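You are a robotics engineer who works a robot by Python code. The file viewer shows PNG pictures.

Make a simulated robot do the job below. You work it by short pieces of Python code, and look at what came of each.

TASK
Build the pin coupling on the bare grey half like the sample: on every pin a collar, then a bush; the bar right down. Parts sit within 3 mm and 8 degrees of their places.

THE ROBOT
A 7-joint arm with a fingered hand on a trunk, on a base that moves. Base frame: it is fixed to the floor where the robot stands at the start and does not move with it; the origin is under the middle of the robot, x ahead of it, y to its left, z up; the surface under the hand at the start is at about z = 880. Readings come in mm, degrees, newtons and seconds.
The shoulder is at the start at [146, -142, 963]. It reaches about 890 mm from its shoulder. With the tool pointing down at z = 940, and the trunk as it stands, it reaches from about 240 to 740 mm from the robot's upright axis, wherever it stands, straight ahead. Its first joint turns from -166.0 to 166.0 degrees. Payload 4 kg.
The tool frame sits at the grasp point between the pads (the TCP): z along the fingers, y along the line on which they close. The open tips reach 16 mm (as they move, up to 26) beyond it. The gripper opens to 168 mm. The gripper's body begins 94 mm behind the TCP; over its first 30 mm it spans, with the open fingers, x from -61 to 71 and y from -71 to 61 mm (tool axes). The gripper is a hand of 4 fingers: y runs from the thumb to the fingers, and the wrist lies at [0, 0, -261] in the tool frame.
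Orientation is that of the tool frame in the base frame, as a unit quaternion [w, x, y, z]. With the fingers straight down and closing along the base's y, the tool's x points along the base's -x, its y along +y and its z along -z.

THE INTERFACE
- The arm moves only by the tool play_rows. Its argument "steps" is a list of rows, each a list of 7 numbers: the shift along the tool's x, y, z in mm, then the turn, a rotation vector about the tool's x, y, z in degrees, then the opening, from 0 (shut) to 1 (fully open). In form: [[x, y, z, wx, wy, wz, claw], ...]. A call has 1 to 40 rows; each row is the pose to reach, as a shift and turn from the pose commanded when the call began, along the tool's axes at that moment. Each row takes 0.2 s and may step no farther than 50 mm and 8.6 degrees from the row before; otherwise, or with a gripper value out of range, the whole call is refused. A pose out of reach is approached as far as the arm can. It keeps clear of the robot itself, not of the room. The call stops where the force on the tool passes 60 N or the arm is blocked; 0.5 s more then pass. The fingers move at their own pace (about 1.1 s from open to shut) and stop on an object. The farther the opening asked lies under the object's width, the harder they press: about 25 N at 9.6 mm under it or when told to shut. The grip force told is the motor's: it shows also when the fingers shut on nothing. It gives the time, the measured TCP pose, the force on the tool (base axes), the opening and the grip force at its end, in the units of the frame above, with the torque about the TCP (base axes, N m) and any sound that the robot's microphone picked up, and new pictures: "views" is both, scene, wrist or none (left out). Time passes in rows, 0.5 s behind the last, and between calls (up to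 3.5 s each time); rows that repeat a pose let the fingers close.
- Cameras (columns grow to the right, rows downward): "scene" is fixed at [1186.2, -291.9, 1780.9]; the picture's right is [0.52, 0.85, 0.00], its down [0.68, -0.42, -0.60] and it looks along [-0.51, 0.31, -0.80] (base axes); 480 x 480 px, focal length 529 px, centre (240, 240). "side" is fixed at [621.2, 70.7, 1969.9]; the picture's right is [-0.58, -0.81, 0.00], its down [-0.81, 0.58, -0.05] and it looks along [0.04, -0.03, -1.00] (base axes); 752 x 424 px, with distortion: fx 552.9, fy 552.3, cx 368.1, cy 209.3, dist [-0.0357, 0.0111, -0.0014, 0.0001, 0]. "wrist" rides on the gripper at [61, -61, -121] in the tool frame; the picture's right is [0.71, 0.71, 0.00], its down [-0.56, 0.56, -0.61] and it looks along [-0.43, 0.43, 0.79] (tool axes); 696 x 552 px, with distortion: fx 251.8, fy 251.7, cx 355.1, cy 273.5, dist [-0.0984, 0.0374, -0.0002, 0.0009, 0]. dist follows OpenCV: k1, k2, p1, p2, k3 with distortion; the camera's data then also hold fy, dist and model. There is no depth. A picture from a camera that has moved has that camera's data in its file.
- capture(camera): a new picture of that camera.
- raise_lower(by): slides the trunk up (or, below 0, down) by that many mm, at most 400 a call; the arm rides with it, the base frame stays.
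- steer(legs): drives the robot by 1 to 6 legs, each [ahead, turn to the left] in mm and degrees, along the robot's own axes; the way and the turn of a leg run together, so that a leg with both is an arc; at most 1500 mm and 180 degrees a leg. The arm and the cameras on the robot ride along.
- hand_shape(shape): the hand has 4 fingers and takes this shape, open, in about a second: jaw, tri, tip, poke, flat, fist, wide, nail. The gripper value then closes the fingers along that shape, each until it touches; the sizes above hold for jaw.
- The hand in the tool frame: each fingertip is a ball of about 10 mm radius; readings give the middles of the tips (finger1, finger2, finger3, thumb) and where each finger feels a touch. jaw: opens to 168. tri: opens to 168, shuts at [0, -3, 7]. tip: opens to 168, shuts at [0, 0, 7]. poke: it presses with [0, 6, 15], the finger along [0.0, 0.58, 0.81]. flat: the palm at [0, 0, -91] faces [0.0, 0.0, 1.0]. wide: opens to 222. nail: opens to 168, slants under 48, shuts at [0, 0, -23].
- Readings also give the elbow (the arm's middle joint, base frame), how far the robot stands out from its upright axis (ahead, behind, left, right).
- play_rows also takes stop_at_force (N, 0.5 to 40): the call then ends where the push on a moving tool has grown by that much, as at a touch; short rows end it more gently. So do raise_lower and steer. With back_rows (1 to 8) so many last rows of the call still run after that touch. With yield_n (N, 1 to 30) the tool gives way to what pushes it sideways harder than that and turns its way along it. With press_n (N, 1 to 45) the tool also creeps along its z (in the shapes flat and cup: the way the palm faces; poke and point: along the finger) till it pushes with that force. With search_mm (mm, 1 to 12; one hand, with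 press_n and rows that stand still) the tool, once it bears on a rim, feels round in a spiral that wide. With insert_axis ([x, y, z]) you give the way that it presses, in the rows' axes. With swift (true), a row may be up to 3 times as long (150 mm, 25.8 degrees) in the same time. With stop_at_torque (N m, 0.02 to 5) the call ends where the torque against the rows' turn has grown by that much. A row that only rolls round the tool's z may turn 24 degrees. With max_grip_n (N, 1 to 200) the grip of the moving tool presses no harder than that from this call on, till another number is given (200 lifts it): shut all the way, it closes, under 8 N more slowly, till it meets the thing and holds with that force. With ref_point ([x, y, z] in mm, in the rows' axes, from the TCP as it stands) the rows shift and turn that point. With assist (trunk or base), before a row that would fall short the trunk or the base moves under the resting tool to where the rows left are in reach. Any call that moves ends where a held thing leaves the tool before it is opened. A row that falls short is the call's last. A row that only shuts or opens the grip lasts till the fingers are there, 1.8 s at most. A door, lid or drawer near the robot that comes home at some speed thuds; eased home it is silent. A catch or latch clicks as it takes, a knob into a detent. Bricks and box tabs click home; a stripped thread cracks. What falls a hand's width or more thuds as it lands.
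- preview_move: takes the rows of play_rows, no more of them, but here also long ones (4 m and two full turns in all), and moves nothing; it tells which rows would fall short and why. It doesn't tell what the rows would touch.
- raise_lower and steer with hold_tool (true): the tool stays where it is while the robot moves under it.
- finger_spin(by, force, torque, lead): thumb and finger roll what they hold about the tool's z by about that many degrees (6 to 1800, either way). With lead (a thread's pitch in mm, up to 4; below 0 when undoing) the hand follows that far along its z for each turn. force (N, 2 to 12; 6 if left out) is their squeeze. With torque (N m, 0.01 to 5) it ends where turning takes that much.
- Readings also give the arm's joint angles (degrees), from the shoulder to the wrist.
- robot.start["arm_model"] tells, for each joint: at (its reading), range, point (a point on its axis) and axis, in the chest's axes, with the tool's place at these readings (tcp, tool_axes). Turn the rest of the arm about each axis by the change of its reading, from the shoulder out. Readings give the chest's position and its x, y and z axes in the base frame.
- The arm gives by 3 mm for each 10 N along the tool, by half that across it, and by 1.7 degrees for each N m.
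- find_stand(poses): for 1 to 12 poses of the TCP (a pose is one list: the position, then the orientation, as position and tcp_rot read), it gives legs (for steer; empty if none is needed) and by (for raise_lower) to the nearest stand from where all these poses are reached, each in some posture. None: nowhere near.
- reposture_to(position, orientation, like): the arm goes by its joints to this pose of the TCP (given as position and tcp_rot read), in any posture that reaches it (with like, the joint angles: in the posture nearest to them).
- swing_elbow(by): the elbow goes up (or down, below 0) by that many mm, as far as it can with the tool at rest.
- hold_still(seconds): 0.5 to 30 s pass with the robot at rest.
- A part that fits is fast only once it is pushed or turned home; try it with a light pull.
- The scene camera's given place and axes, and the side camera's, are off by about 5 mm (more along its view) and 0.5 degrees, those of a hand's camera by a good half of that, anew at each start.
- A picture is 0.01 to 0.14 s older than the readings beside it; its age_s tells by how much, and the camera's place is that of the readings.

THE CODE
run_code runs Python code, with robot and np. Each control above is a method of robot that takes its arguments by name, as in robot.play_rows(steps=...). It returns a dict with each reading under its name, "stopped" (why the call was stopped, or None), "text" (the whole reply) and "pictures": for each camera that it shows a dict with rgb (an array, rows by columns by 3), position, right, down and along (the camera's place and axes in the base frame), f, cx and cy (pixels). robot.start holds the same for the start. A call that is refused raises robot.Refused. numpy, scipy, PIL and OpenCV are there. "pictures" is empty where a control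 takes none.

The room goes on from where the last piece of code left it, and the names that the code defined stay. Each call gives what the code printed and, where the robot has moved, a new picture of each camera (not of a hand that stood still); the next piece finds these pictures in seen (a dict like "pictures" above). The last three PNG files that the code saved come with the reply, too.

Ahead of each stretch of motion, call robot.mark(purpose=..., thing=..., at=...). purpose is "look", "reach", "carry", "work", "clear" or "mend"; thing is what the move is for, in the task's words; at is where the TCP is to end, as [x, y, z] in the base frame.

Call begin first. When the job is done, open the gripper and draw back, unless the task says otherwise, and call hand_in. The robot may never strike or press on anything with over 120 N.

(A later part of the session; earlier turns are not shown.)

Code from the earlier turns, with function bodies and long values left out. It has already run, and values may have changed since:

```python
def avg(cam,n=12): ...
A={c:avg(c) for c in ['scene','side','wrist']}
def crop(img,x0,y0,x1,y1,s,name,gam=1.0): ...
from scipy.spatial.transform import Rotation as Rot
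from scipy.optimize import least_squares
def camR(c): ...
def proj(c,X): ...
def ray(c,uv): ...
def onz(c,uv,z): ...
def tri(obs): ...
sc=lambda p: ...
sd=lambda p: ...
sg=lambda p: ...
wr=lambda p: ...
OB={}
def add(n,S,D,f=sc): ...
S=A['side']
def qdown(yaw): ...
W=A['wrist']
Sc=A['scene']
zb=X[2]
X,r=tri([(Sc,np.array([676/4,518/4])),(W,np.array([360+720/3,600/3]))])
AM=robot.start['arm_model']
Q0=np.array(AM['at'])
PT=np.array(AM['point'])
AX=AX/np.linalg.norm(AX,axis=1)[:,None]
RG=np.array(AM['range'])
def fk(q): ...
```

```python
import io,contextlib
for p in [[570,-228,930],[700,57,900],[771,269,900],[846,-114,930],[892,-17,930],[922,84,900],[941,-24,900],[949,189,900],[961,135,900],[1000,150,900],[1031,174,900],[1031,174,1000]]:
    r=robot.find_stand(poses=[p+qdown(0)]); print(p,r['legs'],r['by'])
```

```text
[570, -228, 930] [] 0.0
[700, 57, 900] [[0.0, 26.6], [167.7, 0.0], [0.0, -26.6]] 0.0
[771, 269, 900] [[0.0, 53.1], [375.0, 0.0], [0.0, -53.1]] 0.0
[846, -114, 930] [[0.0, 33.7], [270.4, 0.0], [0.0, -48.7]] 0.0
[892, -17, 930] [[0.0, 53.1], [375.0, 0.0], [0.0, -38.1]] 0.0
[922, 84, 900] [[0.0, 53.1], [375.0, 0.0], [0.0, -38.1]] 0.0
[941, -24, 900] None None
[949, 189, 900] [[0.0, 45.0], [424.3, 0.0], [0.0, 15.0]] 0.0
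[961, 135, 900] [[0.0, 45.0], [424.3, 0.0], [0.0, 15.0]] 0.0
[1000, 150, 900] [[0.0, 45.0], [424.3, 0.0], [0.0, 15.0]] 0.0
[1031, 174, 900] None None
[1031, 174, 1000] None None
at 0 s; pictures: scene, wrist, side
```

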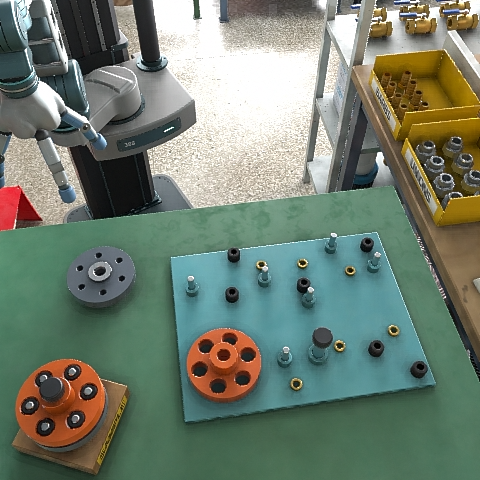

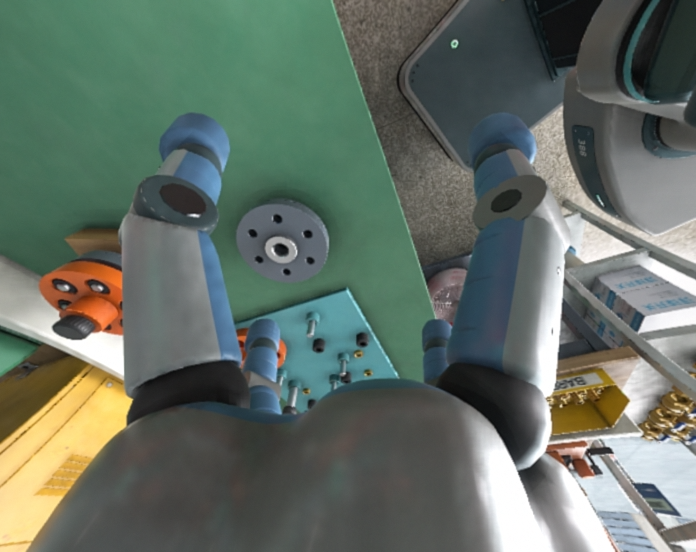

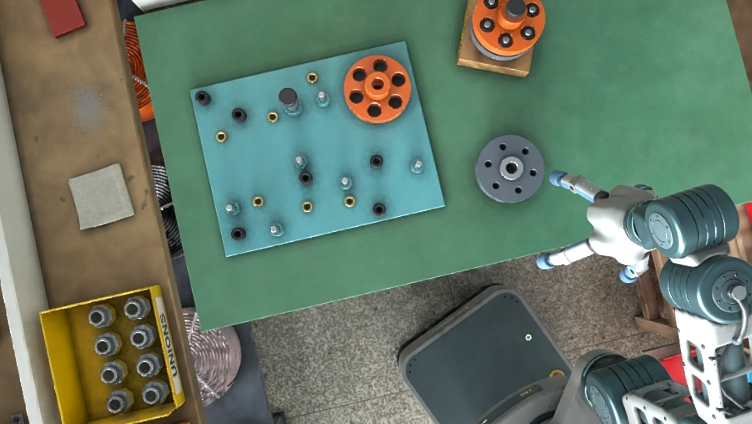

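```python
E=onz(S,[(200,330),(400,284),(590,238),(750,203)],880)[:,:2]
d=E[0]-E[-1]; d/=np.linalg.norm(d); NV=np.array([d[1],-d[0]]); LV=d
print(NV,np.degrees(np.arctan2(NV[1],NV[0])),E@NV)
TH=np.degrees(np.arctan2(NV[1],NV[0]))
def Rz(a): return Rot.from_euler('z',a,degrees=True).as_matrix()
RD=np.diag([-1,1,-1.])
def ik(p,yaw,base,cz,q0):
    Rb=Rz(base[2]); pl=Rb.T@(np.array(p,float)-[base[0],base[1],cz]); Rl=Rb.T@Rz(yaw)@RD
    def f(q):
        t,R,_=fk(q); return np.r_[t-pl,300*Rot.from_matrix(R@Rl.T).as_rotvec(),0.002*(q-q0)]
    s=least_squares(f,np.clip(q0,RG[:,0]+.1,RG[:,1]-.1),bounds=(RG[:,0],RG[:,1])); return s.x,np.linalg.norm(s.fun[:6])
b=NV*170+LV*375; base=[b[0],b[1],TH]; print(base)
for p in [[570,-228,930],[528,-260,1080],[1031,174,905],[1031,174,980],[941,-24,900],[949,189,900],[771,269,900],[652,20,900],[652,20,1000],[846,-114,1020],[916,38,1080]]:
    q,e=ik(p,-45,base,1098,Q0.copy()); print(p,q.round(0),round(e,1))
fp=[]
for sx in(1,-1):
  for sy in(1,-1):
    for a in np.linspace(0,90,7): fp.append([sx*(200+60*np.cos(np.radians(a))),sy*(175+60*np.sin(np.radians(a)))])
fp=np.array(fp)
def sim(legs,s0=(0,0,0)):
    x,y,h=s0; out=[]
    for a,t in legs:
        for i in range(30):
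            h+=t/60; x+=a/30*np.cos(np.radians(h)); y+=a/30*np.sin(np.radians(h)); h+=t/60; out.append((x,y,h))
    return np.array(out)
def ext(o):
    Pn=[];H=[]
    for x,y,h in o:
        P=fp@Rz(h)[:2,:2].T+[x,y]; Pn.append(np.c_[P@NV,P@LV]); hp=Rz(h)[:2,:2]@[426,-236]+[x,y]; H.append([hp@NV,hp@LV])
    Pn=np.vstack(Pn); return Pn.max(0),Pn.min(0),np.array(H).max(0)
for a1,a3,last in [(0,0,55),(0,60,30),(0,100,0),(60,60,30),(0,80,20),(0,40,40)]:
    def f(v):
        o=sim([(a1,v[0]),(v[1],0),(a3,TH-v[0]),(last,0)]); return o[-1,:2]-base[:2]
    s=least_squares(f,[50,300]); v=s.x; legs=[(a1,v[0]),(v[1],0),(a3,TH-v[0]),(last,0)]; print(np.round(legs,1).tolist(),ext(sim(legs)))
print('pallet',onz(S,[(635,320),(640,260),(680,355)],100))
```

```text
[ 0.92 -0.38] -22.61020038806156 [442.95 444.17 448.02 442.95]
[np.float64(301.10648216731784), np.float64(280.8200249213412), np.float64(-22.61020038806156)]
[570, -228, 930] [  68.  -35.   22.  104.   -0.   54. -101.] 0.0
[528, -260, 1080] [  68.  -27.   15.   82.   -0.   83. -109.] 0.0
[1031, 174, 905] [  3. -25.  57.  49.  -0.  74. -46.] 0.0
[1031, 174, 980] [ -1. -19.  54.  40.  -0.  86. -47.] 0.0
[941, -24, 900] [ 26. -30.  50.  64.  -0.  67. -63.] 0.0
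[949, 189, 900] [ 17. -45.  41.  78.  -0.  60. -40.] 0.0
[771, 269, 900] [ 29. -76.  18. 117.  -0.  45. -21.] 0.0
[652, 20, 900] [ 50. -55.   3. 138.  -0.  40. -63.] 0.0
[652, 20, 1000] [ 47. -50. -12. 130.  -0.  62. -64.] 0.0
[846, -114, 1020] [ 36. -29.  34.  66.  -0.  80. -75.] 0.0
[916, 38, 1080] [ 19. -30.  31.  59.  19.  90. -75.] 0.0
[[0.0, 50.3], [392.2, 0.0], [0.0, -73.0], [55.0, 0.0]] (array([440.63, 700.63]), array([-325.61, -325.64]), array([602.  , 713.09]))
[[0.0, 51.8], [354.3, 0.0], [60.0, -74.4], [30.0, 0.0]] (array([437.81, 686.93]), array([-325.64, -325.64]), array([606.31, 687.88]))
[[0.0, 50.8], [333.1, 0.0], [100.0, -73.4], [0.0, 0.0]] (array([452.13, 679.14]), array([-325.62, -325.64]), array([624.29, 660.04]))
[[60.0, 55.8], [301.6, 0.0], [60.0, -78.4], [30.0, 0.0]] (array([439.03, 687.52]), array([-313.59, -312.77]), array([607.3 , 710.04]))
[[0.0, 52.0], [342.1, 0.0], [80.0, -74.6], [20.0, 0.0]] (array([439.99, 682.99]), array([-325.64, -325.63]), array([610.38, 677.99]))
[[0.0, 51.5], [366.5, 0.0], [40.0, -74.1], [40.0, 0.0]] (array([436.25, 691.13]), array([-325.64, -325.64]), array([602.72, 697.73]))
pallet [[-129.96 -503.01  100.  ]
 [  22.95 -637.86  100.  ]
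 [-315.46 -558.15  100.  ]]
at 0 s; pictures: none, as the robot has not moved
```

```python
print('lower shelf edge',onz(S,[(252,325),(272,400)],150)[:,:2]@np.c_[NV,LV])
b=NV*170+LV*360; base=[b[0],b[1],TH]
def f(v):
    o=sim([(50,v[0]),(v[1],0),(70,TH-v[0]),(30,0)]); return o[-1,:2]-base[:2]
v=least_squares(f,[50,300]).x; legs=[[50,float(v[0])],[float(v[1]),0],[70,float(TH-v[0])]]
print(legs,ext(sim(legs+[[30,0]])))
def show(r,keys=('stopped','position','tcp_rot','force','grip_width','gripper_force','fingertips','joint angles','trunk travel left (down, up)','robot x, y, heading')):
    print({k:r.get(k) for k in keys})
robot.mark(purpose='reach',thing='pin',at=[595,-115,1160])
r=robot.raise_lower(by=55); show(r)
r=robot.steer(legs=legs); print(r['text'])
xy=np.array(r['robot x, y, heading'][:2]); print(xy@NV,xy@LV)
```

```text
lower shelf edge [[352.41 737.99]
 [100.28 726.85]]
[[50, 55.55502929365923], [288.3085619546239, 0], [70, -78.16522968172079]] (array([435.13, 670.61]), array([-314.81, -314.47]), array([604.31, 687.75]))
{'stopped': None, 'position': [426.7, -235.4, 1159.5], 'tcp_rot': [0.0, 0.001, 1.0, 0.0], 'force': [0.3, 0.3, 0.1], 'grip_width': 167.8, 'gripper_force': 0.1, 'fingertips': [[92.8, 0.1, 7.0], [-0.2, 92.9, 6.8], [-92.9, -0.6, 7.0], [-0.1, -92.5, 7.2]], 'joint angles': [58.6, -40.0, -5.0, 90.3, 0.0, 94.7, -108.6], 'trunk travel left (down, up)': [-582.0, 8.0], 'robot x, y, heading': [2.9, 1.0, -0.1]}
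time: 9.0
position: [570.9, -99.4, 1160.4]
tcp_rot: [0.0, 0.191, 0.982, 0.0]
force: [-0.6, 0.5, -0.3]
moment: [0.01, -0.03, -0.01]
grip_width: 167.8
gripper_force: 0.0
shape: jaw
fingertips: [[92.8, 0.1, 7.0], [-0.2, 92.9, 6.8], [-92.9, -0.6, 7.0], [-0.1, -92.5, 7.2]]
joint angles: [58.6, -40.0, -5.1, 90.3, 0.3, 94.7, -108.9]
elbow: [357.3, 83.9, 1360.4]
trunk travel left (down, up): [-581.0, 9.0]
robot x, y, heading: [268.0, 281.1, -22.0]
stands out: [531.0, 260.0, 267.0, 341.0]
chest position: [265.5, 279.9, 1097.2]
chest axes: [[0.9267, -0.3758, 0.0002], [0.3758, 0.9267, 0.0001], [-0.0002, -0.0001, 1.0]]
139.330383787592 362.5303492862388
at 9 s; pictures: scene, wrist, side
```

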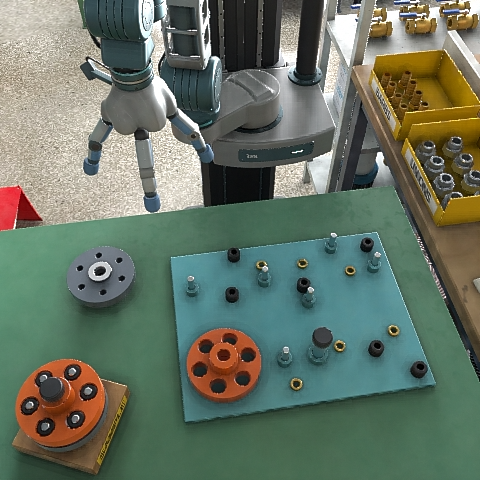

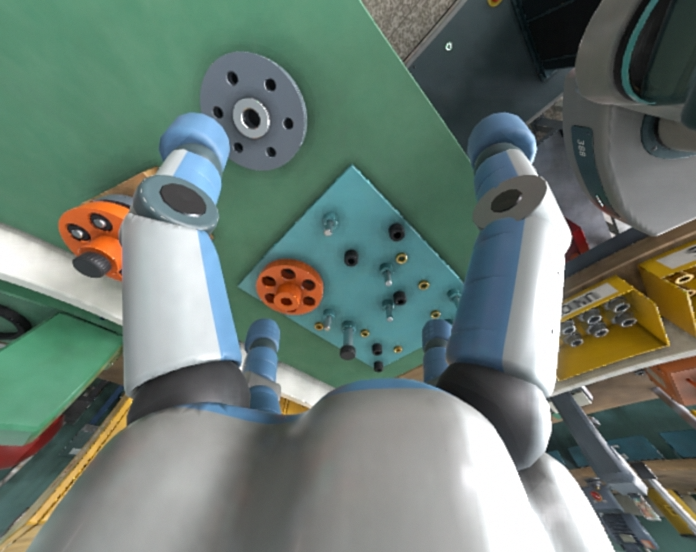

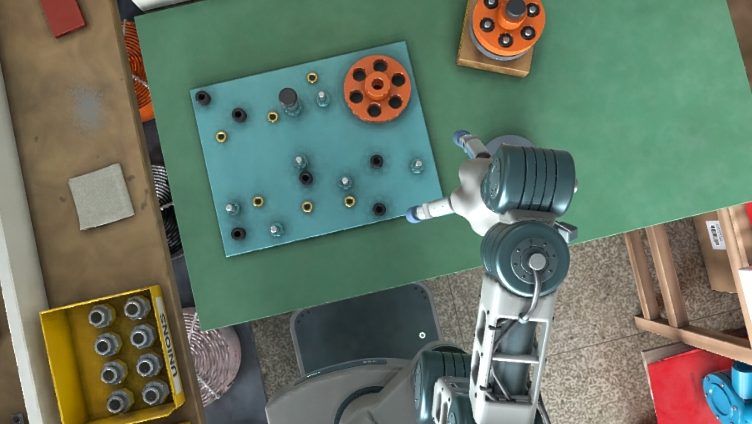

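```python
def q2R(q): return Rot.from_quat([q[1],q[2],q[3],q[0]]).as_matrix()
def wshot(n=8):
    L=[];ps=[];qs=[]
    for i in range(n):
        r=robot.capture(camera='wrist'); p=r['pictures']['wrist']; L.append(p['rgb'].astype(np.float32))
    q=dict(p); q['rgb']=np.mean(L,0); q['r']={k:v for k,v in r.items() if k!='pictures'}; return q
WS=[A['wrist']]
w=wshot(); print(w['r']); print({k:v for k,v in w.items() if k not in('rgb','r')}); w['last']=r; WS.append(w)
WS[0]['last']=robot.start
robot.mark(purpose='reach',thing='pin',at=[601,-111,1160])
r=robot.steer(legs=[[32,0]]); show(r); print(r['chest position'],np.array(r['chest position'][:2])@np.c_[NV,LV])
w=wshot(); w['last']=r; WS.append(w)
crop(w['rgb'],190,20,480,380,4,'a.png')
```

```text
{'stopped': None, 'text': 'taken', 'taken': ''}
{'position': array([ 490.7, -132.8, 1279.4]), 'right': array([-0.39,  0.92, -0.  ]), 'down': array([0.73, 0.31, 0.61]), 'along': array([ 0.57,  0.24, -0.79]), 'f': 251.8, 'cx': 355.1, 'cy': 273.5, 'fy': 251.7, 'dist': array([-0.1 ,  0.04, -0.  ,  0.  ,  0.  ]), 'model': 'radial', 'age_s': 0.033}
{'stopped': None, 'position': [599.1, -111.0, 1161.3], 'tcp_rot': [0.001, 0.191, 0.982, 0.0], 'force': [-0.1, -0.7, 1.0], 'grip_width': 167.8, 'gripper_force': 0.0, 'fingertips': [[92.8, 0.1, 7.0], [-0.2, 92.9, 6.8], [-92.9, -0.6, 7.0], [-0.1, -92.5, 7.2]], 'joint angles': [58.6, -39.9, -5.1, 90.3, -0.1, 94.8, -108.6], 'trunk travel left (down, up)': [-581.0, 9.0], 'robot x, y, heading': [296.0, 267.5, -22.2]}
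[293.4, 268.6, 1096.7] [167.58 360.76]
at 10 s; pictures: scene, wrist, side, a.png
```

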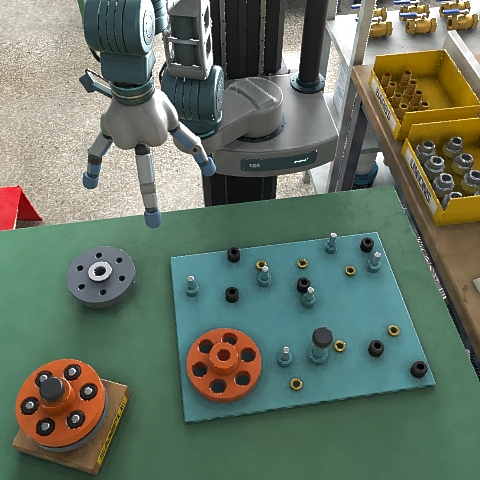

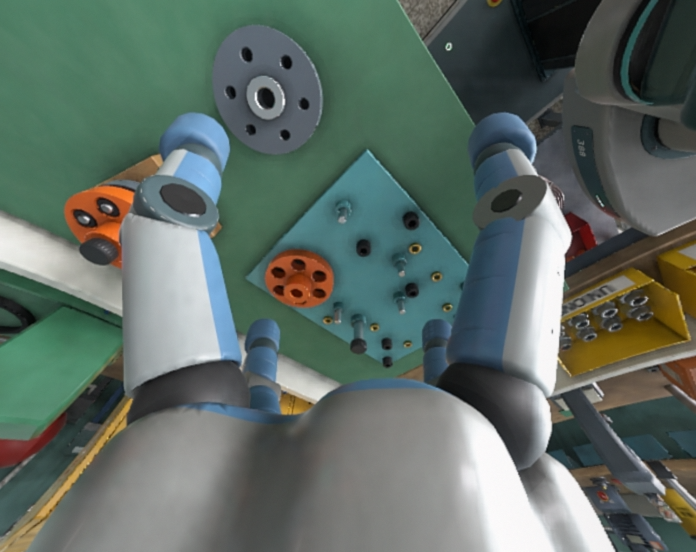

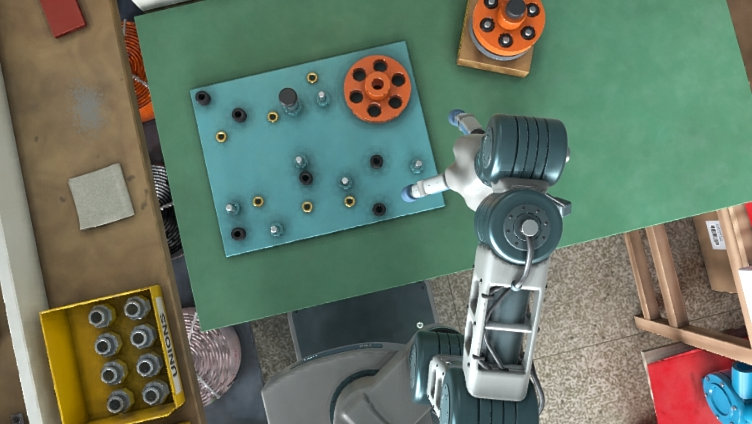

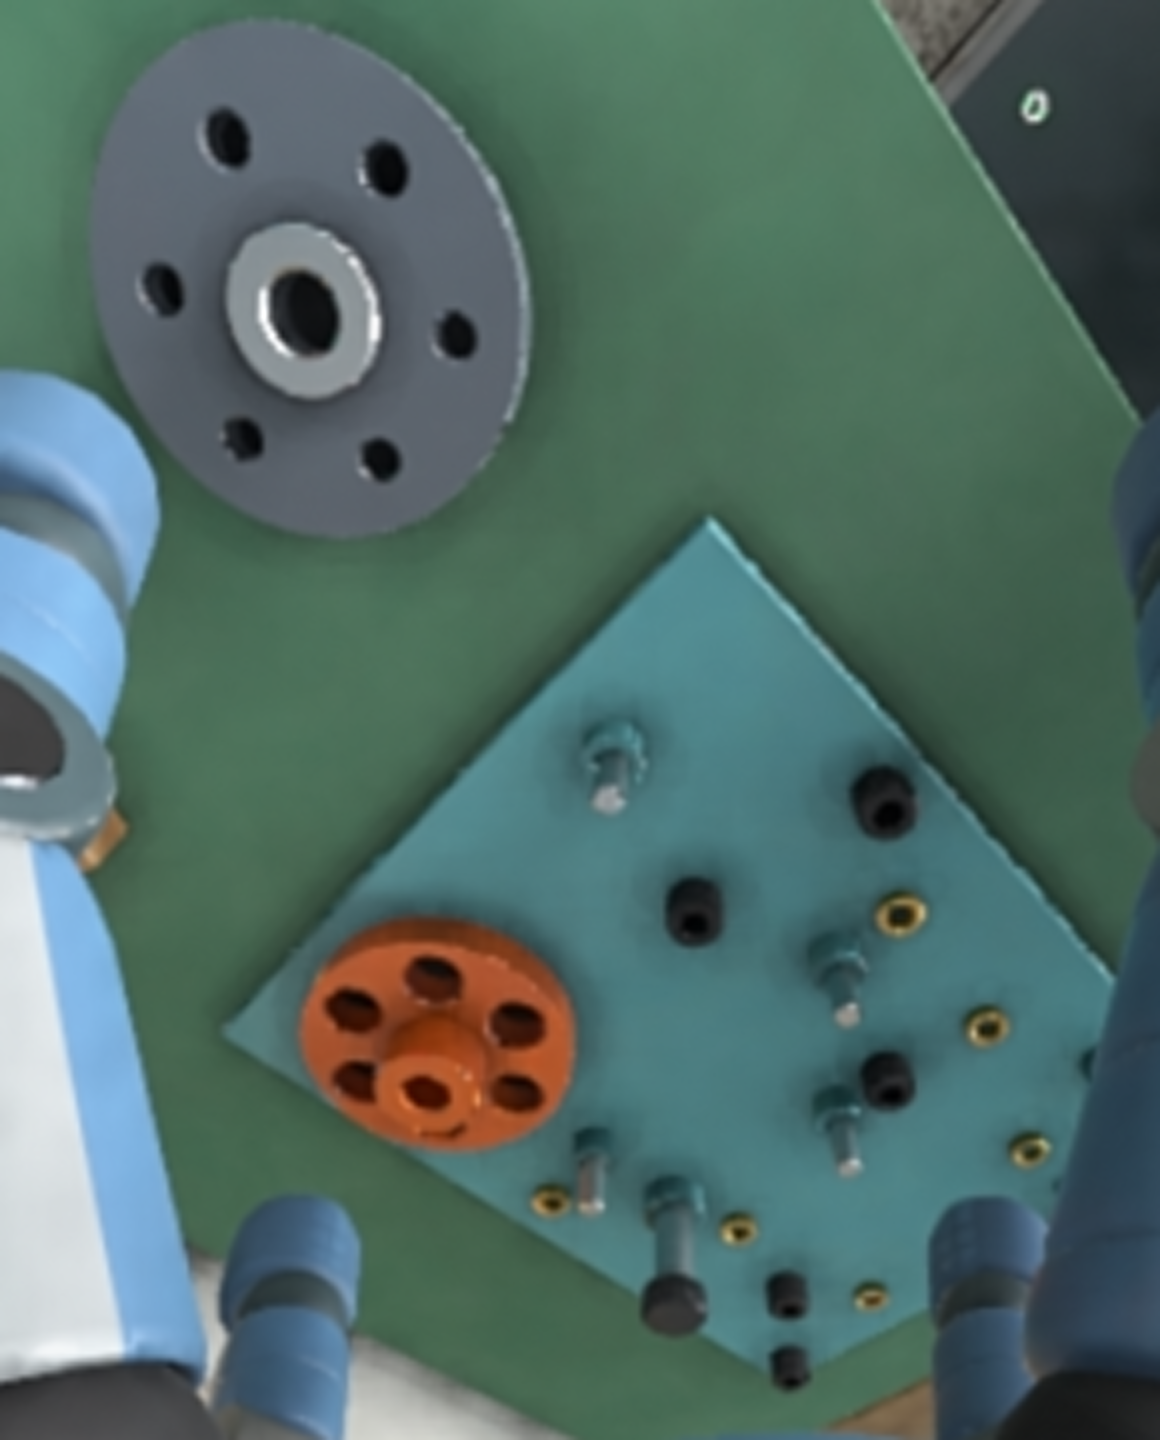

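```python
w2=lambda p:np.array([190+p[0]/4,20+p[1]/4])
for k,p in dict(T0=(710,518),T3=(222,1030),C0=(901,913),C1=(987,1025),C2=(1030,1149),C3=(871,1295),C4=(738,1228),C5=(550,1200),B0=(886,812),B1=(694,921),B2=(888,1090),P0=(608,799),P1=(848,1015),P2=(849,1164),P5=(591,1205),bar0=(674,1311),O0=(425,1093),
   H0=(384,169),H1=(455,336),H2=(380,460),H3=(242,439),H4=(161,289),H5=(226,139),G0=(302,313)).items(): OB[k]['w2']=w2(p)
for k,p in dict(T0=(637,540),C0=(692,868),C1=(741,963),C4=(432,1054),B0=(714,816),B1=(494,847),P0=(452,776),P1=(613,971),H0=(437,270),H1=(450,402),H2=(334,459),H3=(195,397),H4=(163,266),H5=(286,193),G0=(305,349)).items(): OB[k]['w0']=wr(p)
def adj(c,d):
    # d: shift in camera axes (mm), rotvec in camera axes (deg)
    R=camR(c); R2=R@Rot.from_rotvec(np.radians(d[3:6])).as_matrix(); q={k:v for k,v in c.items()}
    q['position']=c['position']+R@d[:3]; q['right'],q['down'],q['along']=R2.T; return q
names=list(OB); 
X0=np.array([tri([(A[c],u) for c,u in OB[k].items() if c in('scene','side')])[0] for k in names])
def cams_(v):
    m=v[12:18]
    return {'scene':adj(A['scene'],v[:6]),'side':adj(A['side'],v[6:12]),'w0':adj(adj(WS[0],v[18:24]),m),'w2':adj(adj(WS[2],v[24:30]),m)}
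sig=np.r_[4,4,7,.4,.4,.4,4,4,7,.4,.4,.4,2,2,3,.25,.25,.25,[.5,.5,.5,.07,.07,.07]*2]
def res(v):
    C=cams_(v); X=v[30:].reshape(-1,3); o=[v[:30]/sig]
    for c in C:
        ix=[i for i,k in enumerate(names) if c in OB[k]]
        o.append(((proj(C[c],X[ix])-np.array([OB[names[i]][c] for i in ix]))/0.35).ravel())
    for g in 'TCBPH':
        z=np.array([X[i,2] for i,k in enumerate(names) if k[0]==g]); o.append((z-z.mean())/0.2)
    return np.concatenate(o)
s=least_squares(res,np.r_[np.zeros(30),X0.ravel()],loss='soft_l1'); v=s.x; print(s.cost,len(s.fun)); print(v[:30].reshape(-1,6))
MAP={k:v[30:].reshape(-1,3)[i] for i,k in enumerate(names)}; CC=cams_(v)
cov=np.linalg.inv(s.jac.T@s.jac); sd_=np.sqrt(np.diag(cov)); print(sd_[:18].reshape(-1,6))
for i,k in enumerate(names): print(k,MAP[k],sd_[30+3*i:33+3*i])
Hc=np.mean([MAP[f'H{i}'] for i in range(6)],0)
for i in range(6):
    d=MAP[f'H{i}']-Hc; print(np.hypot(d[0],d[1]),np.degrees(np.arctan2(d[1],d[0])))
```

```text
25.344846580020658 260
[[-1.9   1.24 -1.36  0.07 -0.24 -0.2 ]
 [ 1.4  -2.19 -0.15  0.04  0.42  0.11]
 [ 1.29 -0.49 -1.05 -0.03  0.04  0.13]
 [-0.14  0.03 -0.09 -0.01 -0.01 -0.01]
 [ 0.22 -0.06  0.06  0.01  0.02  0.02]]
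[[2.95 2.97 3.68 0.16 0.17 0.16]
 [3.27 3.57 3.94 0.2  0.18 0.18]
 [2.16 1.87 2.48 0.12 0.16 0.17]]
T0 [581.59 -96.34 891.2 ] [2.04 2.42 3.48]
T1 [748.93 307.31 891.26] [2.86 4.03 3.49]
T2 [1061.48  178.05  891.23] [3.3  3.59 3.48]
T3 [ 893.38 -226.04  891.26] [2.19 2.22 3.48]
C0 [697.02  49.34 899.91] [2.24 2.85 3.41]
C1 [736.1  122.46 899.93] [2.42 3.13 3.41]
C2 [800.18 194.12 899.92] [2.66 3.45 3.41]
C3 [945.98 180.23 899.91] [2.95 3.45 3.41]
C4 [919.56  75.55 899.9 ] [2.66 3.   3.41]
C5 [938.53 -32.2  899.93] [2.54 2.67 3.41]
B0 [650.29  12.69 915.02] [2.16 2.71 3.31]
B1 [728.35 -37.4  915.08] [2.12 2.53 3.31]
B2 [781.9   91.93 915.02] [2.42 3.   3.31]
B3 [769.04 259.62 915.04] [2.75 3.73 3.32]
B4 [958.09 127.21 915.06] [2.86 3.22 3.31]
B5 [1027.39  165.27  915.06] [3.14 3.44 3.31]
P0 [676.87 -96.15 940.53] [1.97 2.34 3.21]
P1 [731.41  34.91 940.63] [2.23 2.74 3.21]
P2 [813.42  82.42 940.49] [2.43 2.93 3.21]
P3 [734.22 195.57 940.55] [2.55 3.39 3.22]
P4 [815.48 240.13 940.51] [2.78 3.61 3.22]
P5 [889.54 -24.34 940.52] [2.4  2.6  3.21]
bar0 [913.15  31.06 974.49] [2.53 2.78 3.25]
O0 [ 844.5  -121.62  942.79] [2.16 2.32 3.32]
H0 [ 525.92 -223.72  925.3 ] [1.94 2.1  3.22]
H1 [ 557.72 -193.61  925.29] [1.92 2.15 3.22]
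H2 [ 599.84 -206.01  925.3 ] [1.89 2.11 3.22]
H3 [ 610.04 -248.91  925.31] [1.85 2.02 3.22]
H4 [ 578.22 -279.03  925.32] [1.86 1.98 3.22]
H5 [ 536.02 -266.46  925.29] [1.91 2.02 3.22]
G0 [ 567.75 -236.26  932.42] [1.88 2.05 3.23]
43.877910126107764 163.3554796859489
43.892532658267776 103.49710251270356
43.96616671756318 43.525836939436125
43.933893226516076 -16.693430877144507
43.95469330546364 -76.4996568915086
43.93268605115502 -136.63362241053554
at 10 s; pictures: none, as the robot has not moved
```

```python
LAST=r
def pose(r=None):
    r=r or LAST; return np.array(r['position'],float), q2R(r['tcp_rot'])
def yawof(R):
    M=R@RD.T; return np.degrees(np.arctan2(M[1,0]-M[0,1],M[0,0]+M[1,1]))
CLAW=1.0
def path_rows(way,yaw=None,claw=None,vmax=42,acc=14,rad=35,turn=(0,1),clawspan=(0,1),p0=None,R0=None,vend=0,Rt=None):
    """rounded polyline through way (base frame), eased speed; yaw and claw blend over given path fractions"""
    if p0 is None: p0,R0=pose()
    P=[p0]+[np.array(w,float) for w in way]
    pts=[P[0]]
    for i in range(1,len(P)-1):
        a,b,c=P[i-1],P[i],P[i+1]; la,lc=np.linalg.norm(b-a),np.linalg.norm(c-b)
        rr=rad[i-1] if hasattr(rad,'__len__') else rad
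        ra=min(rr,la*(0.5 if i>1 else 1)); rc=min(rr,lc*(0.5 if i<len(P)-2 else 1))
        s0=b+(a-b)/max(la,1e-6)*ra; s1=b+(c-b)/max(lc,1e-6)*rc
        for t in np.linspace(0,1,15): pts.append((1-t)**2*s0+2*t*(1-t)*b+t*t*s1)
    pts.append(P[-1]); pts=np.array(pts); sl=np.r_[0,np.cumsum(np.linalg.norm(np.diff(pts,axis=0),axis=1))]; L=max(sl[-1],1e-6)
    if Rt is None: Rt=R0 if yaw is None else Rz(yaw)@RD
    rv=Rot.from_matrix(R0.T@Rt).as_rotvec(degrees=True)
    c0=CLAW; c1=CLAW if claw is None else claw
    for n in range(1,41):
        k=np.arange(n)+0.5; v=np.minimum(vmax,np.minimum(acc*k,acc*(n-k)+vend))
        if v.sum()<L: continue
        s=np.cumsum(v)/v.sum()
        ft=np.clip((s-turn[0])/(turn[1]-turn[0]),0,1)
        if np.max(np.diff(np.r_[0,ft]))*np.linalg.norm(rv)<=8.2: break
    rows=[]
    for si,f in zip(s,ft):
        p=np.array([np.interp(si*L,sl,pts[:,j]) for j in range(3)])
        fc=np.clip((si-clawspan[0])/(clawspan[1]-clawspan[0]),0,1)
        rows.append([*(R0.T@(p-p0)),*(rv*f),c0+(c1-c0)*fc])
    return [[float(x) for x in w] for w in rows]
LOG=[]
def play(rows,**kw):
    global LAST,CLAW
    r=robot.play_rows(steps=rows,**kw); LAST=r; CLAW=rows[-1][6]; LOG.append({k:v for k,v in r.items() if k!='pictures'}); return r
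def brief(r=None):
    r=r or LAST; p,R=pose(r)
    print('t',r['time'],'stop',r['stopped'],'p',p,'yaw %.1f'%yawof(R),'tilt',np.degrees(R[:2,2]),'F',r['force'],'M',r['moment'],'w',r['grip_width'],'gf',r['gripper_force'])
    print('   tips',r['fingertips'],'q',r['joint angles'],'trunk',r['trunk travel left (down, up)'][1], {k:v for k,v in r.items() if k not in robot.start and k!='pictures'})
def shot(n=6):
    w=wshot(n); w['last']={k:v for k,v in LAST.items() if k!='pictures'}; WS.append(w); return w
tg=[MAP['P0'][0],MAP['P0'][1],988]
rows=path_rows([[tg[0],tg[1],1060],tg],yaw=-46.5,claw=0.22,rad=60,turn=(0,.85),clawspan=(0,.85))
print(np.array(rows)); print(robot.preview_move(steps=rows)['text'])
robot.mark(purpose='reach',thing='pin',at=[float(x) for x in tg])
play(rows); brief(); w=shot(); crop(w['rgb'],200,130,510,420,4,'a.png')
```

```text
[[ -3.37   2.18   5.16   0.     0.     0.96   0.97]
 [-13.5    8.73  20.64   0.01   0.02   3.84   0.88]
 [-30.37  19.63  46.45   0.02   0.04   8.64   0.72]
 [-48.96  31.66  78.78   0.03   0.06  14.4    0.54]
 [-61.21  39.59 115.1    0.04   0.09  20.17   0.36]
 [-65.76  42.55 147.3    0.05   0.11  24.49   0.22]
 [-66.2   42.86 166.91   0.05   0.11  24.49   0.22]
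 [-66.19  42.85 173.45   0.05   0.11  24.49   0.22]]
every row is in reach
fingertips at the last pose, as now bent (base frame): [[614.0, -29.0, 980.0], [745.0, -33.0, 980.0], [742.0, -164.0, 980.0], [610.0, -161.0, 980.0]]
t 11.9 stop None p [678.6 -96.7 986.4] yaw -46.5 tilt [-0.11  0.05] F [0.4, -0.3, -0.1] M [-0.03, 0.02, 0.03] w 47.2 gf 0.0
   tips [[36.1, 0.5, 7.4], [0.6, 35.6, 6.7], [-36.3, 0.3, 6.7], [-0.4, -30.4, 7.3]] q [50.4, -39.3, 6.4, 112.3, 0.2, 61.5, -76.8] trunk 9.0 {"joints allow a turn about the tool's z of": [270.0, -100.0]}
at 12 s; pictures: scene, wrist, side, a.png
```

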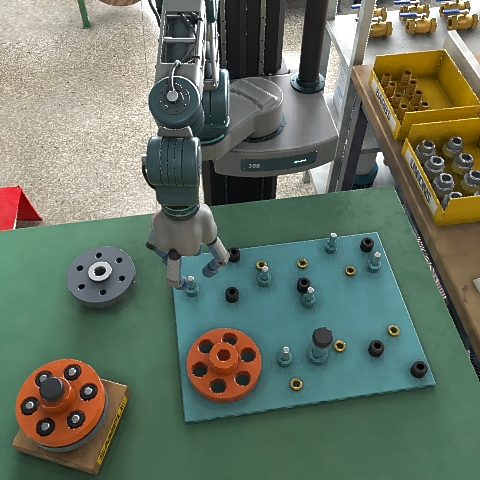

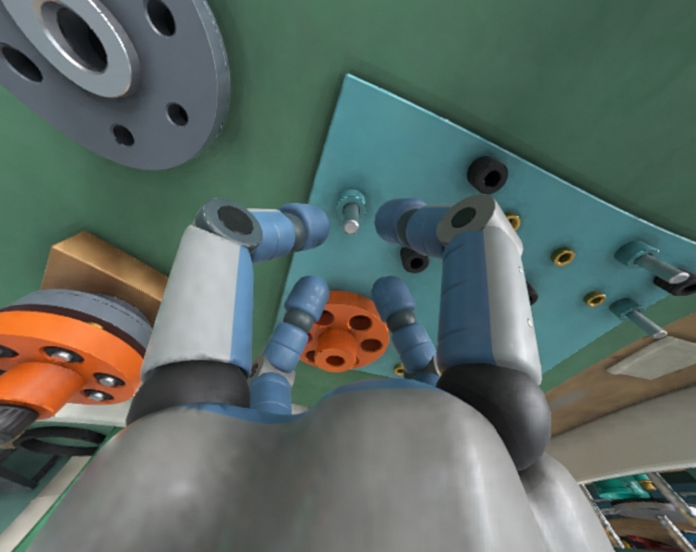

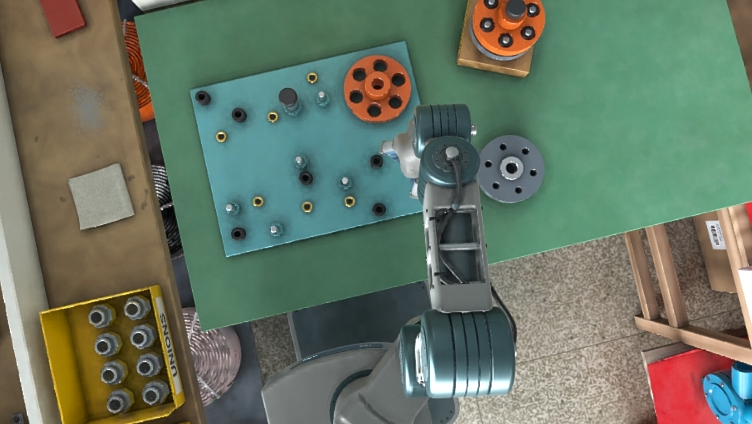

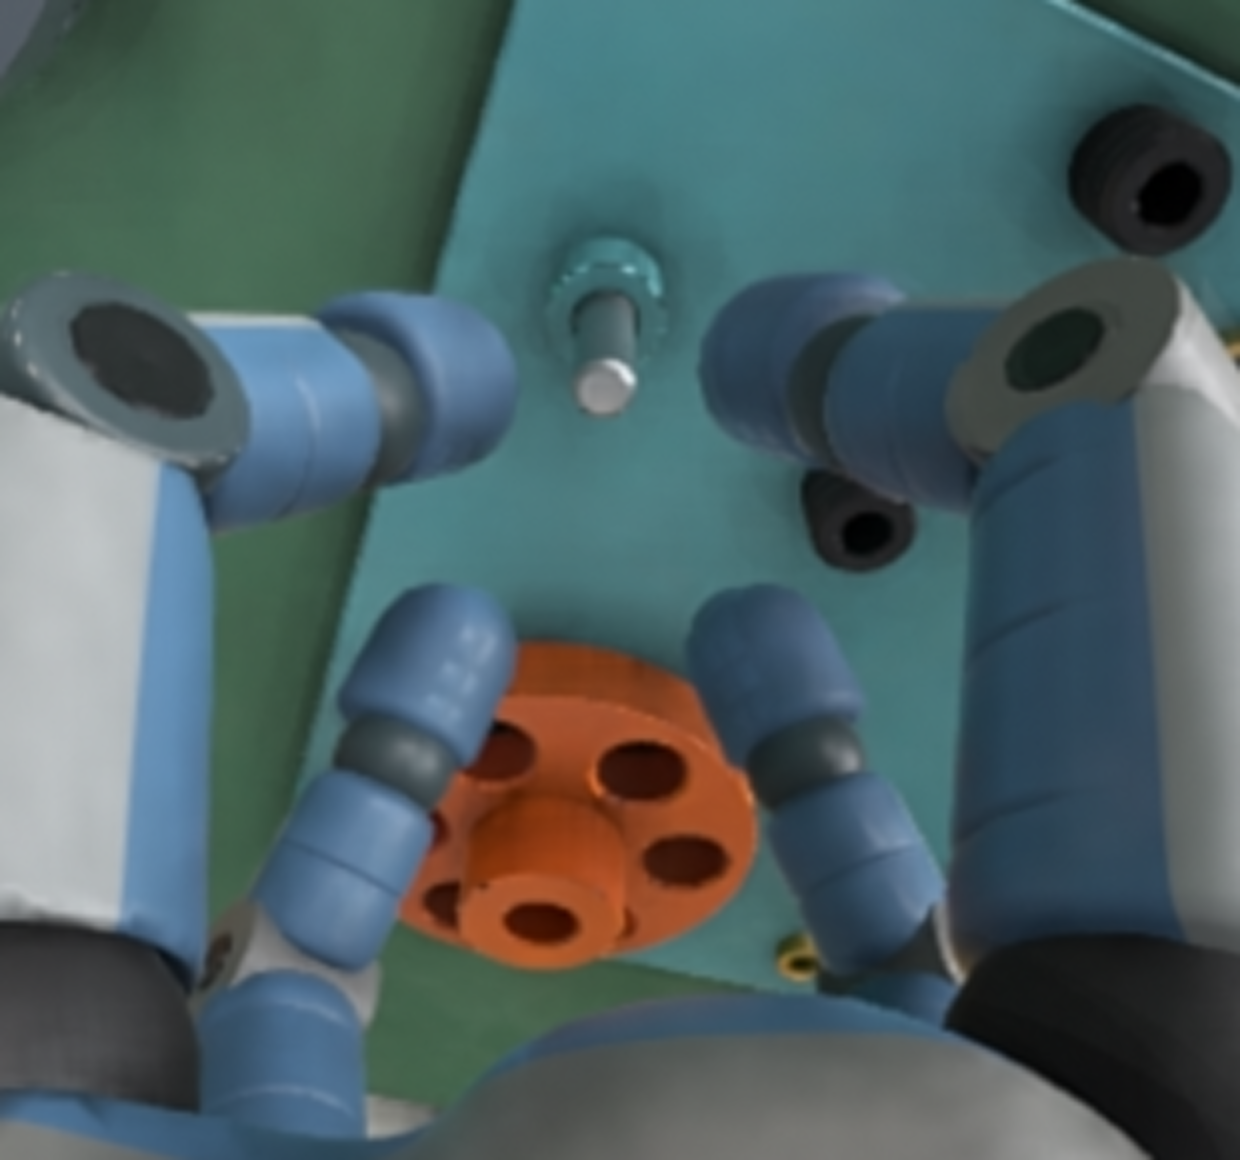

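```python
for w_ in WS:
    p,R=pose(w_['last']); print(R.T@(w_['position']-p), Rot.from_matrix(R.T@camR(w_)).as_rotvec(degrees=True))
w2_=wshot(1); print(w2_['position'],w['position'],np.abs(w2_['rgb']-w['rgb']).mean())
crop(w['rgb'],0,0,240,180,6,'a.png',0.8)
crop(w['rgb'],480,180,696,360,6,'b.png',0.8)
crop(w['rgb'],315,60,395,250,8,'c.png',0.8)
```

```text
[  61.48  -59.92 -120.6 ] [-35.96 -14.87  43.18]
[  61.83  -61.03 -119.  ] [-35.87 -14.94  43.34]
[  61.82  -60.96 -120.44] [-35.86 -14.88  43.39]
[  62.68  -61.59 -120.54] [-35.8  -14.9   43.36]
[ 591.   -93.7 1107.1] [ 591.   -93.7 1107.1] 1.852365
at 12 s; pictures: a.png, b.png, c.png
```

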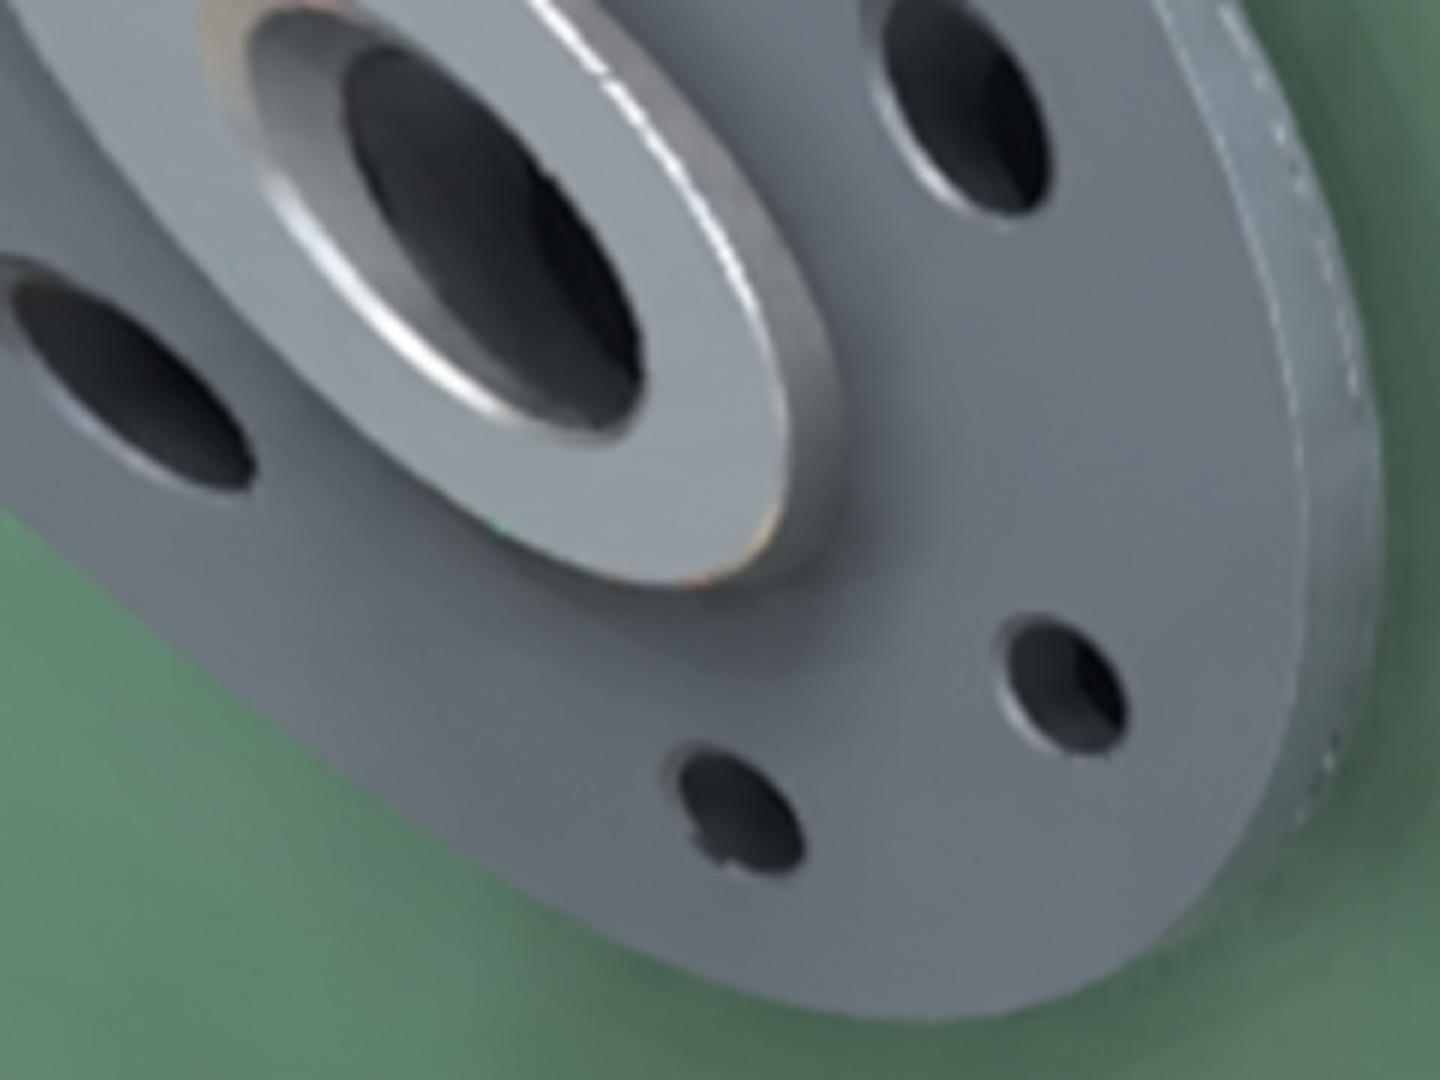

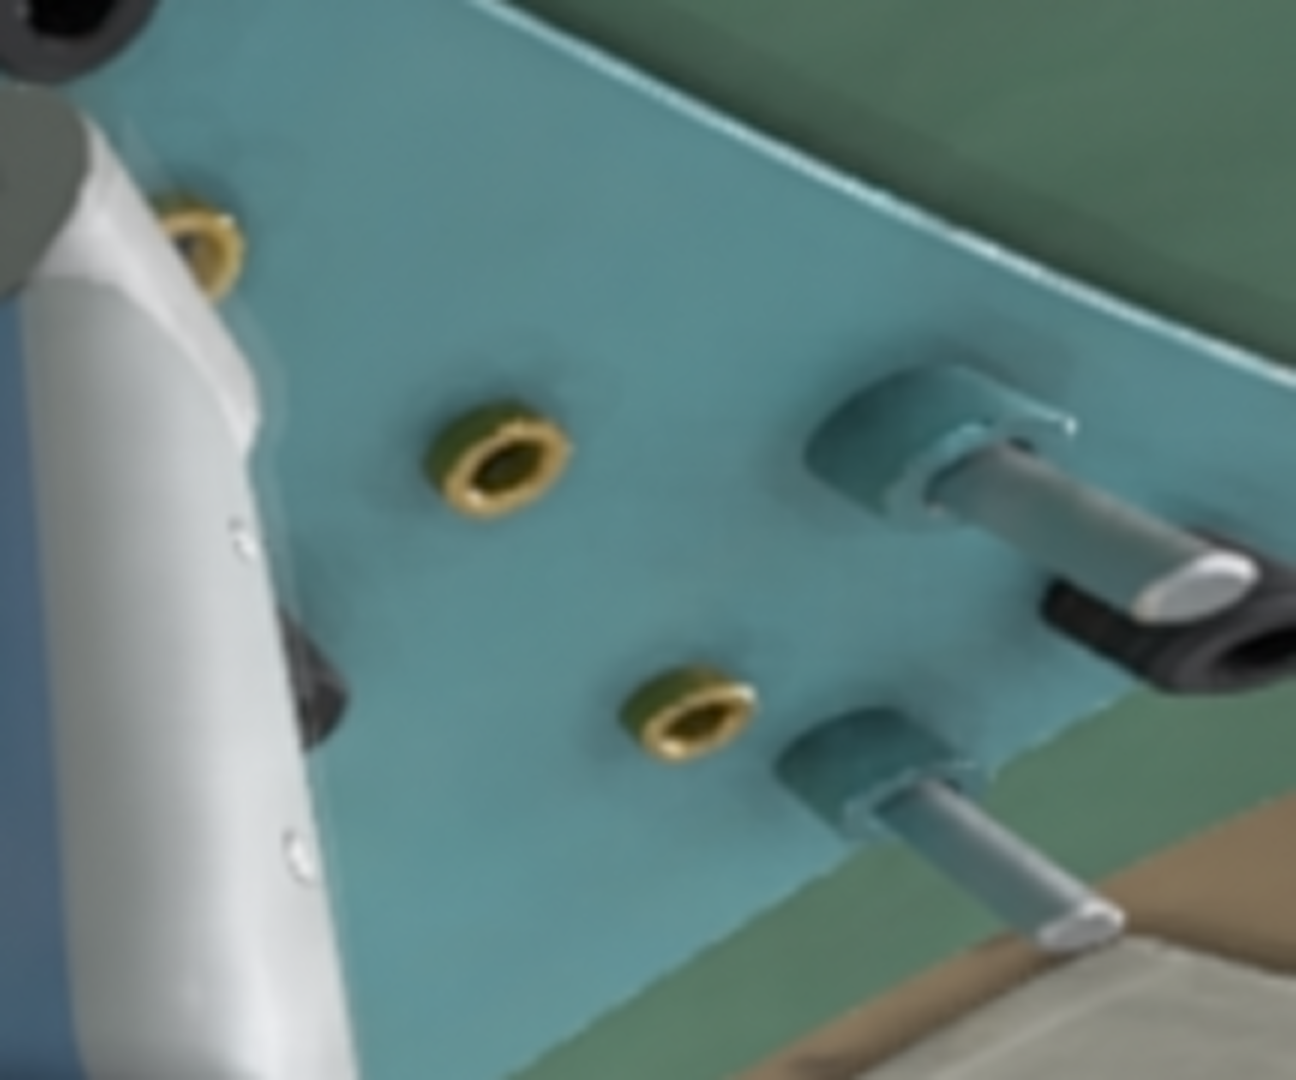

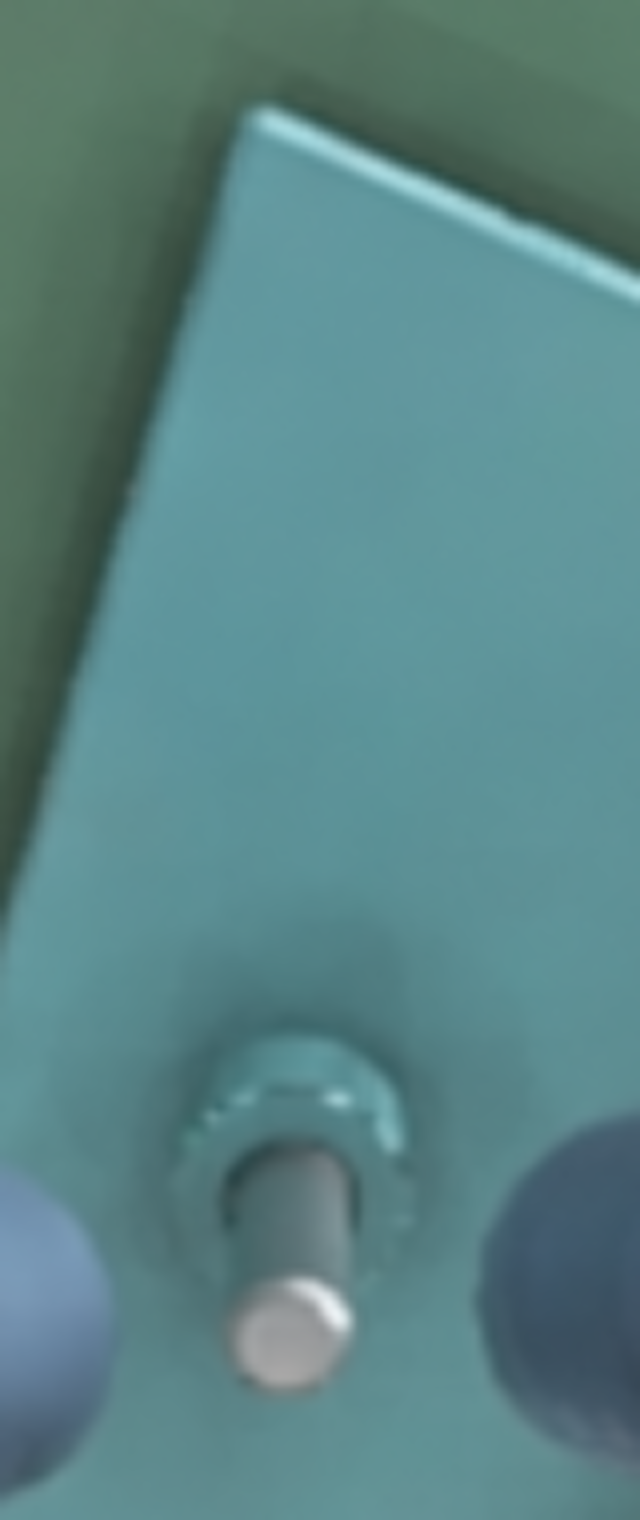

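```python
a6=lambda p:np.array(p)/6.; b6=lambda p:np.array([480,180])+np.array(p)/6.; c8=lambda p:np.array([315,60])+np.array(p)/8.; a4=lambda p:np.array([200,130])+np.array(p)/4.
for k in OB:
    if 'w0' in OB[k]: OB[k][0]=OB[k].pop('w0')
    if 'w2' in OB[k]: OB[k][2]=OB[k].pop('w2')
for k,u in dict(H2=a6((1063,686)),H3=a6((734,810)),H4=a6((123,374)),H1=a6((958,98)),C1=b6((505,465)),C2=b6((695,718)),P3=b6((1200,592)),P4=b6((1084,930)),T0=c8((255,122)),P0=c8((288,1340)),B0=a4((1173,193)),B1=a4((865,533)),O0=a4((541,922))).items(): OB[k][3]=u
def bundle(vs=.5,va=.07,verbose=True):
    global MAP,CC,MOUNT
    names=[k for k in OB if len(OB[k])>=2]; views=sorted({c for k in names for c in OB[k] if isinstance(c,int)}); nv=18+6*len(views)
    sig=np.r_[4,4,7,.4,.4,.4,4,4,7,.4,.4,.4,2,2,3,.25,.25,.25,[vs,vs,vs,va,va,va]*len(views)]
    def cams(v):
        C={'scene':adj(A['scene'],v[:6]),'side':adj(A['side'],v[6:12])}
        for j,i in enumerate(views): C[i]=adj(adj(WS[i],v[18+6*j:24+6*j]),v[12:18])
        return C
    IX={c:[i for i,k in enumerate(names) if c in OB[k]] for c in ['scene','side']+views}
    UV={c:np.array([OB[names[i]][c] for i in IX[c]]) for c in IX}
    def res(v):
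        C=cams(v); X=v[nv:].reshape(-1,3); o=[v[:nv]/sig]
        for c in C: o.append(((proj(C[c],X[IX[c]])-UV[c])/0.35).ravel())
        for g in 'TCBPH':
            z=np.array([X[i,2] for i,k in enumerate(names) if k[0]==g]); o.append((z-z.mean())/0.2)
        return np.concatenate(o)
    s=least_squares(res,np.r_[np.zeros(nv),np.array([MAP[k] for k in names]).ravel()],loss='soft_l1'); v=s.x
    for i,k in enumerate(names): MAP[k]=v[nv+3*i:nv+3*i+3]
    CC=cams(v); MOUNT=v[12:18].copy(); sd_=np.sqrt(np.diag(np.linalg.inv(s.jac.T@s.jac)))
    if verbose:
        print(s.cost,len(s.fun)); print(v[:nv].reshape(-1,6)); print('sd mount',sd_[12:18])
        for i,k in enumerate(names): print(k,MAP[k],sd_[nv+3*i:nv+3*i+3],{c:(proj(CC[c],MAP[k])[0]-OB[k][c]).round(1).tolist() for c in OB[k] if np.abs(proj(CC[c],MAP[k])[0]-OB[k][c]).max()>.6})
bundle()
```

```text
40.00000041209107 292
[[-2.19  0.31  0.34  0.09 -0.21 -0.22]
 [ 1.75 -0.75  0.62  0.05  0.4   0.11]
 [ 3.45 -0.44 -1.19 -0.04 -0.07  0.06]
 [-0.14  0.06 -0.03 -0.04 -0.02  0.01]
 [ 0.14 -0.24 -0.14  0.02  0.02  0.05]
 [ 0.11  0.13  0.14  0.01 -0.01 -0.07]]
sd mount [1.78 1.73 2.18 0.1  0.13 0.15]
T0 [582.01 -95.82 892.21] [1.55 1.81 2.97] {0: [-0.7, 1.3], 2: [-0.7, 0.8], 3: [0.2, -1.5]}
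T1 [747.81 307.62 892.26] [2.44 3.18 2.97] {}
T2 [1059.9   178.57  892.23] [2.69 2.76 2.97] {}
T3 [ 892.14 -224.96  892.26] [1.53 1.54 2.97] {}
C0 [695.98  50.04 900.68] [1.73 2.16 2.89] {}
C1 [735.1  123.08 900.71] [1.89 2.37 2.89] {}
C2 [798.72 194.71 900.65] [2.15 2.64 2.89] {}
C3 [944.59 180.71 900.67] [2.4  2.65 2.89] {}
C4 [918.25  76.18 900.67] [2.1  2.27 2.89] {}
C5 [937.18 -31.37 900.7 ] [1.94 1.98 2.89] {}
B0 [649.11  13.72 916.02] [1.6  2.04 2.84] {2: [0.8, -0.0]}
B1 [727.56 -36.78 916.11] [1.56 1.86 2.84] {}
B2 [780.74  92.53 916.02] [1.91 2.3  2.85] {}
B3 [767.88 259.99 916.05] [2.31 2.94 2.85] {}
B4 [956.67 127.77 916.06] [2.3  2.47 2.85] {}
B5 [1025.85  165.78  916.07] [2.56 2.65 2.85] {}
P0 [676.02 -95.55 941.38] [1.39 1.71 2.76] {}
P1 [730.29  35.62 941.45] [1.7  2.07 2.77] {}
P2 [812.21  83.04 941.32] [1.91 2.23 2.77] {}
P3 [732.87 196.14 941.36] [2.06 2.63 2.77] {}
P4 [814.11 240.73 941.37] [2.27 2.81 2.77] {}
P5 [888.24 -23.54 941.35] [1.81 1.93 2.77] {}
bar0 [911.8   31.78 975.18] [1.96 2.1  2.86] {}
O0 [ 843.22 -120.45  943.18] [1.57 1.66 2.77] {}
H0 [ 525.06 -222.58  925.7 ] [1.34 1.55 2.76] {}
H1 [ 556.84 -192.61  925.72] [1.32 1.56 2.76] {}
H2 [ 598.91 -204.88  925.7 ] [1.25 1.49 2.76] {}
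H3 [ 608.98 -247.8   925.73] [1.21 1.4  2.76] {}
H4 [ 576.96 -277.68  925.67] [1.23 1.39 2.76] {}
H5 [ 535.14 -265.32  925.68] [1.29 1.47 2.76] {}
G0 [ 566.86 -235.13  932.83] [1.28 1.48 2.81] {}
at 12 s; pictures: none, as the robot has not moved
```

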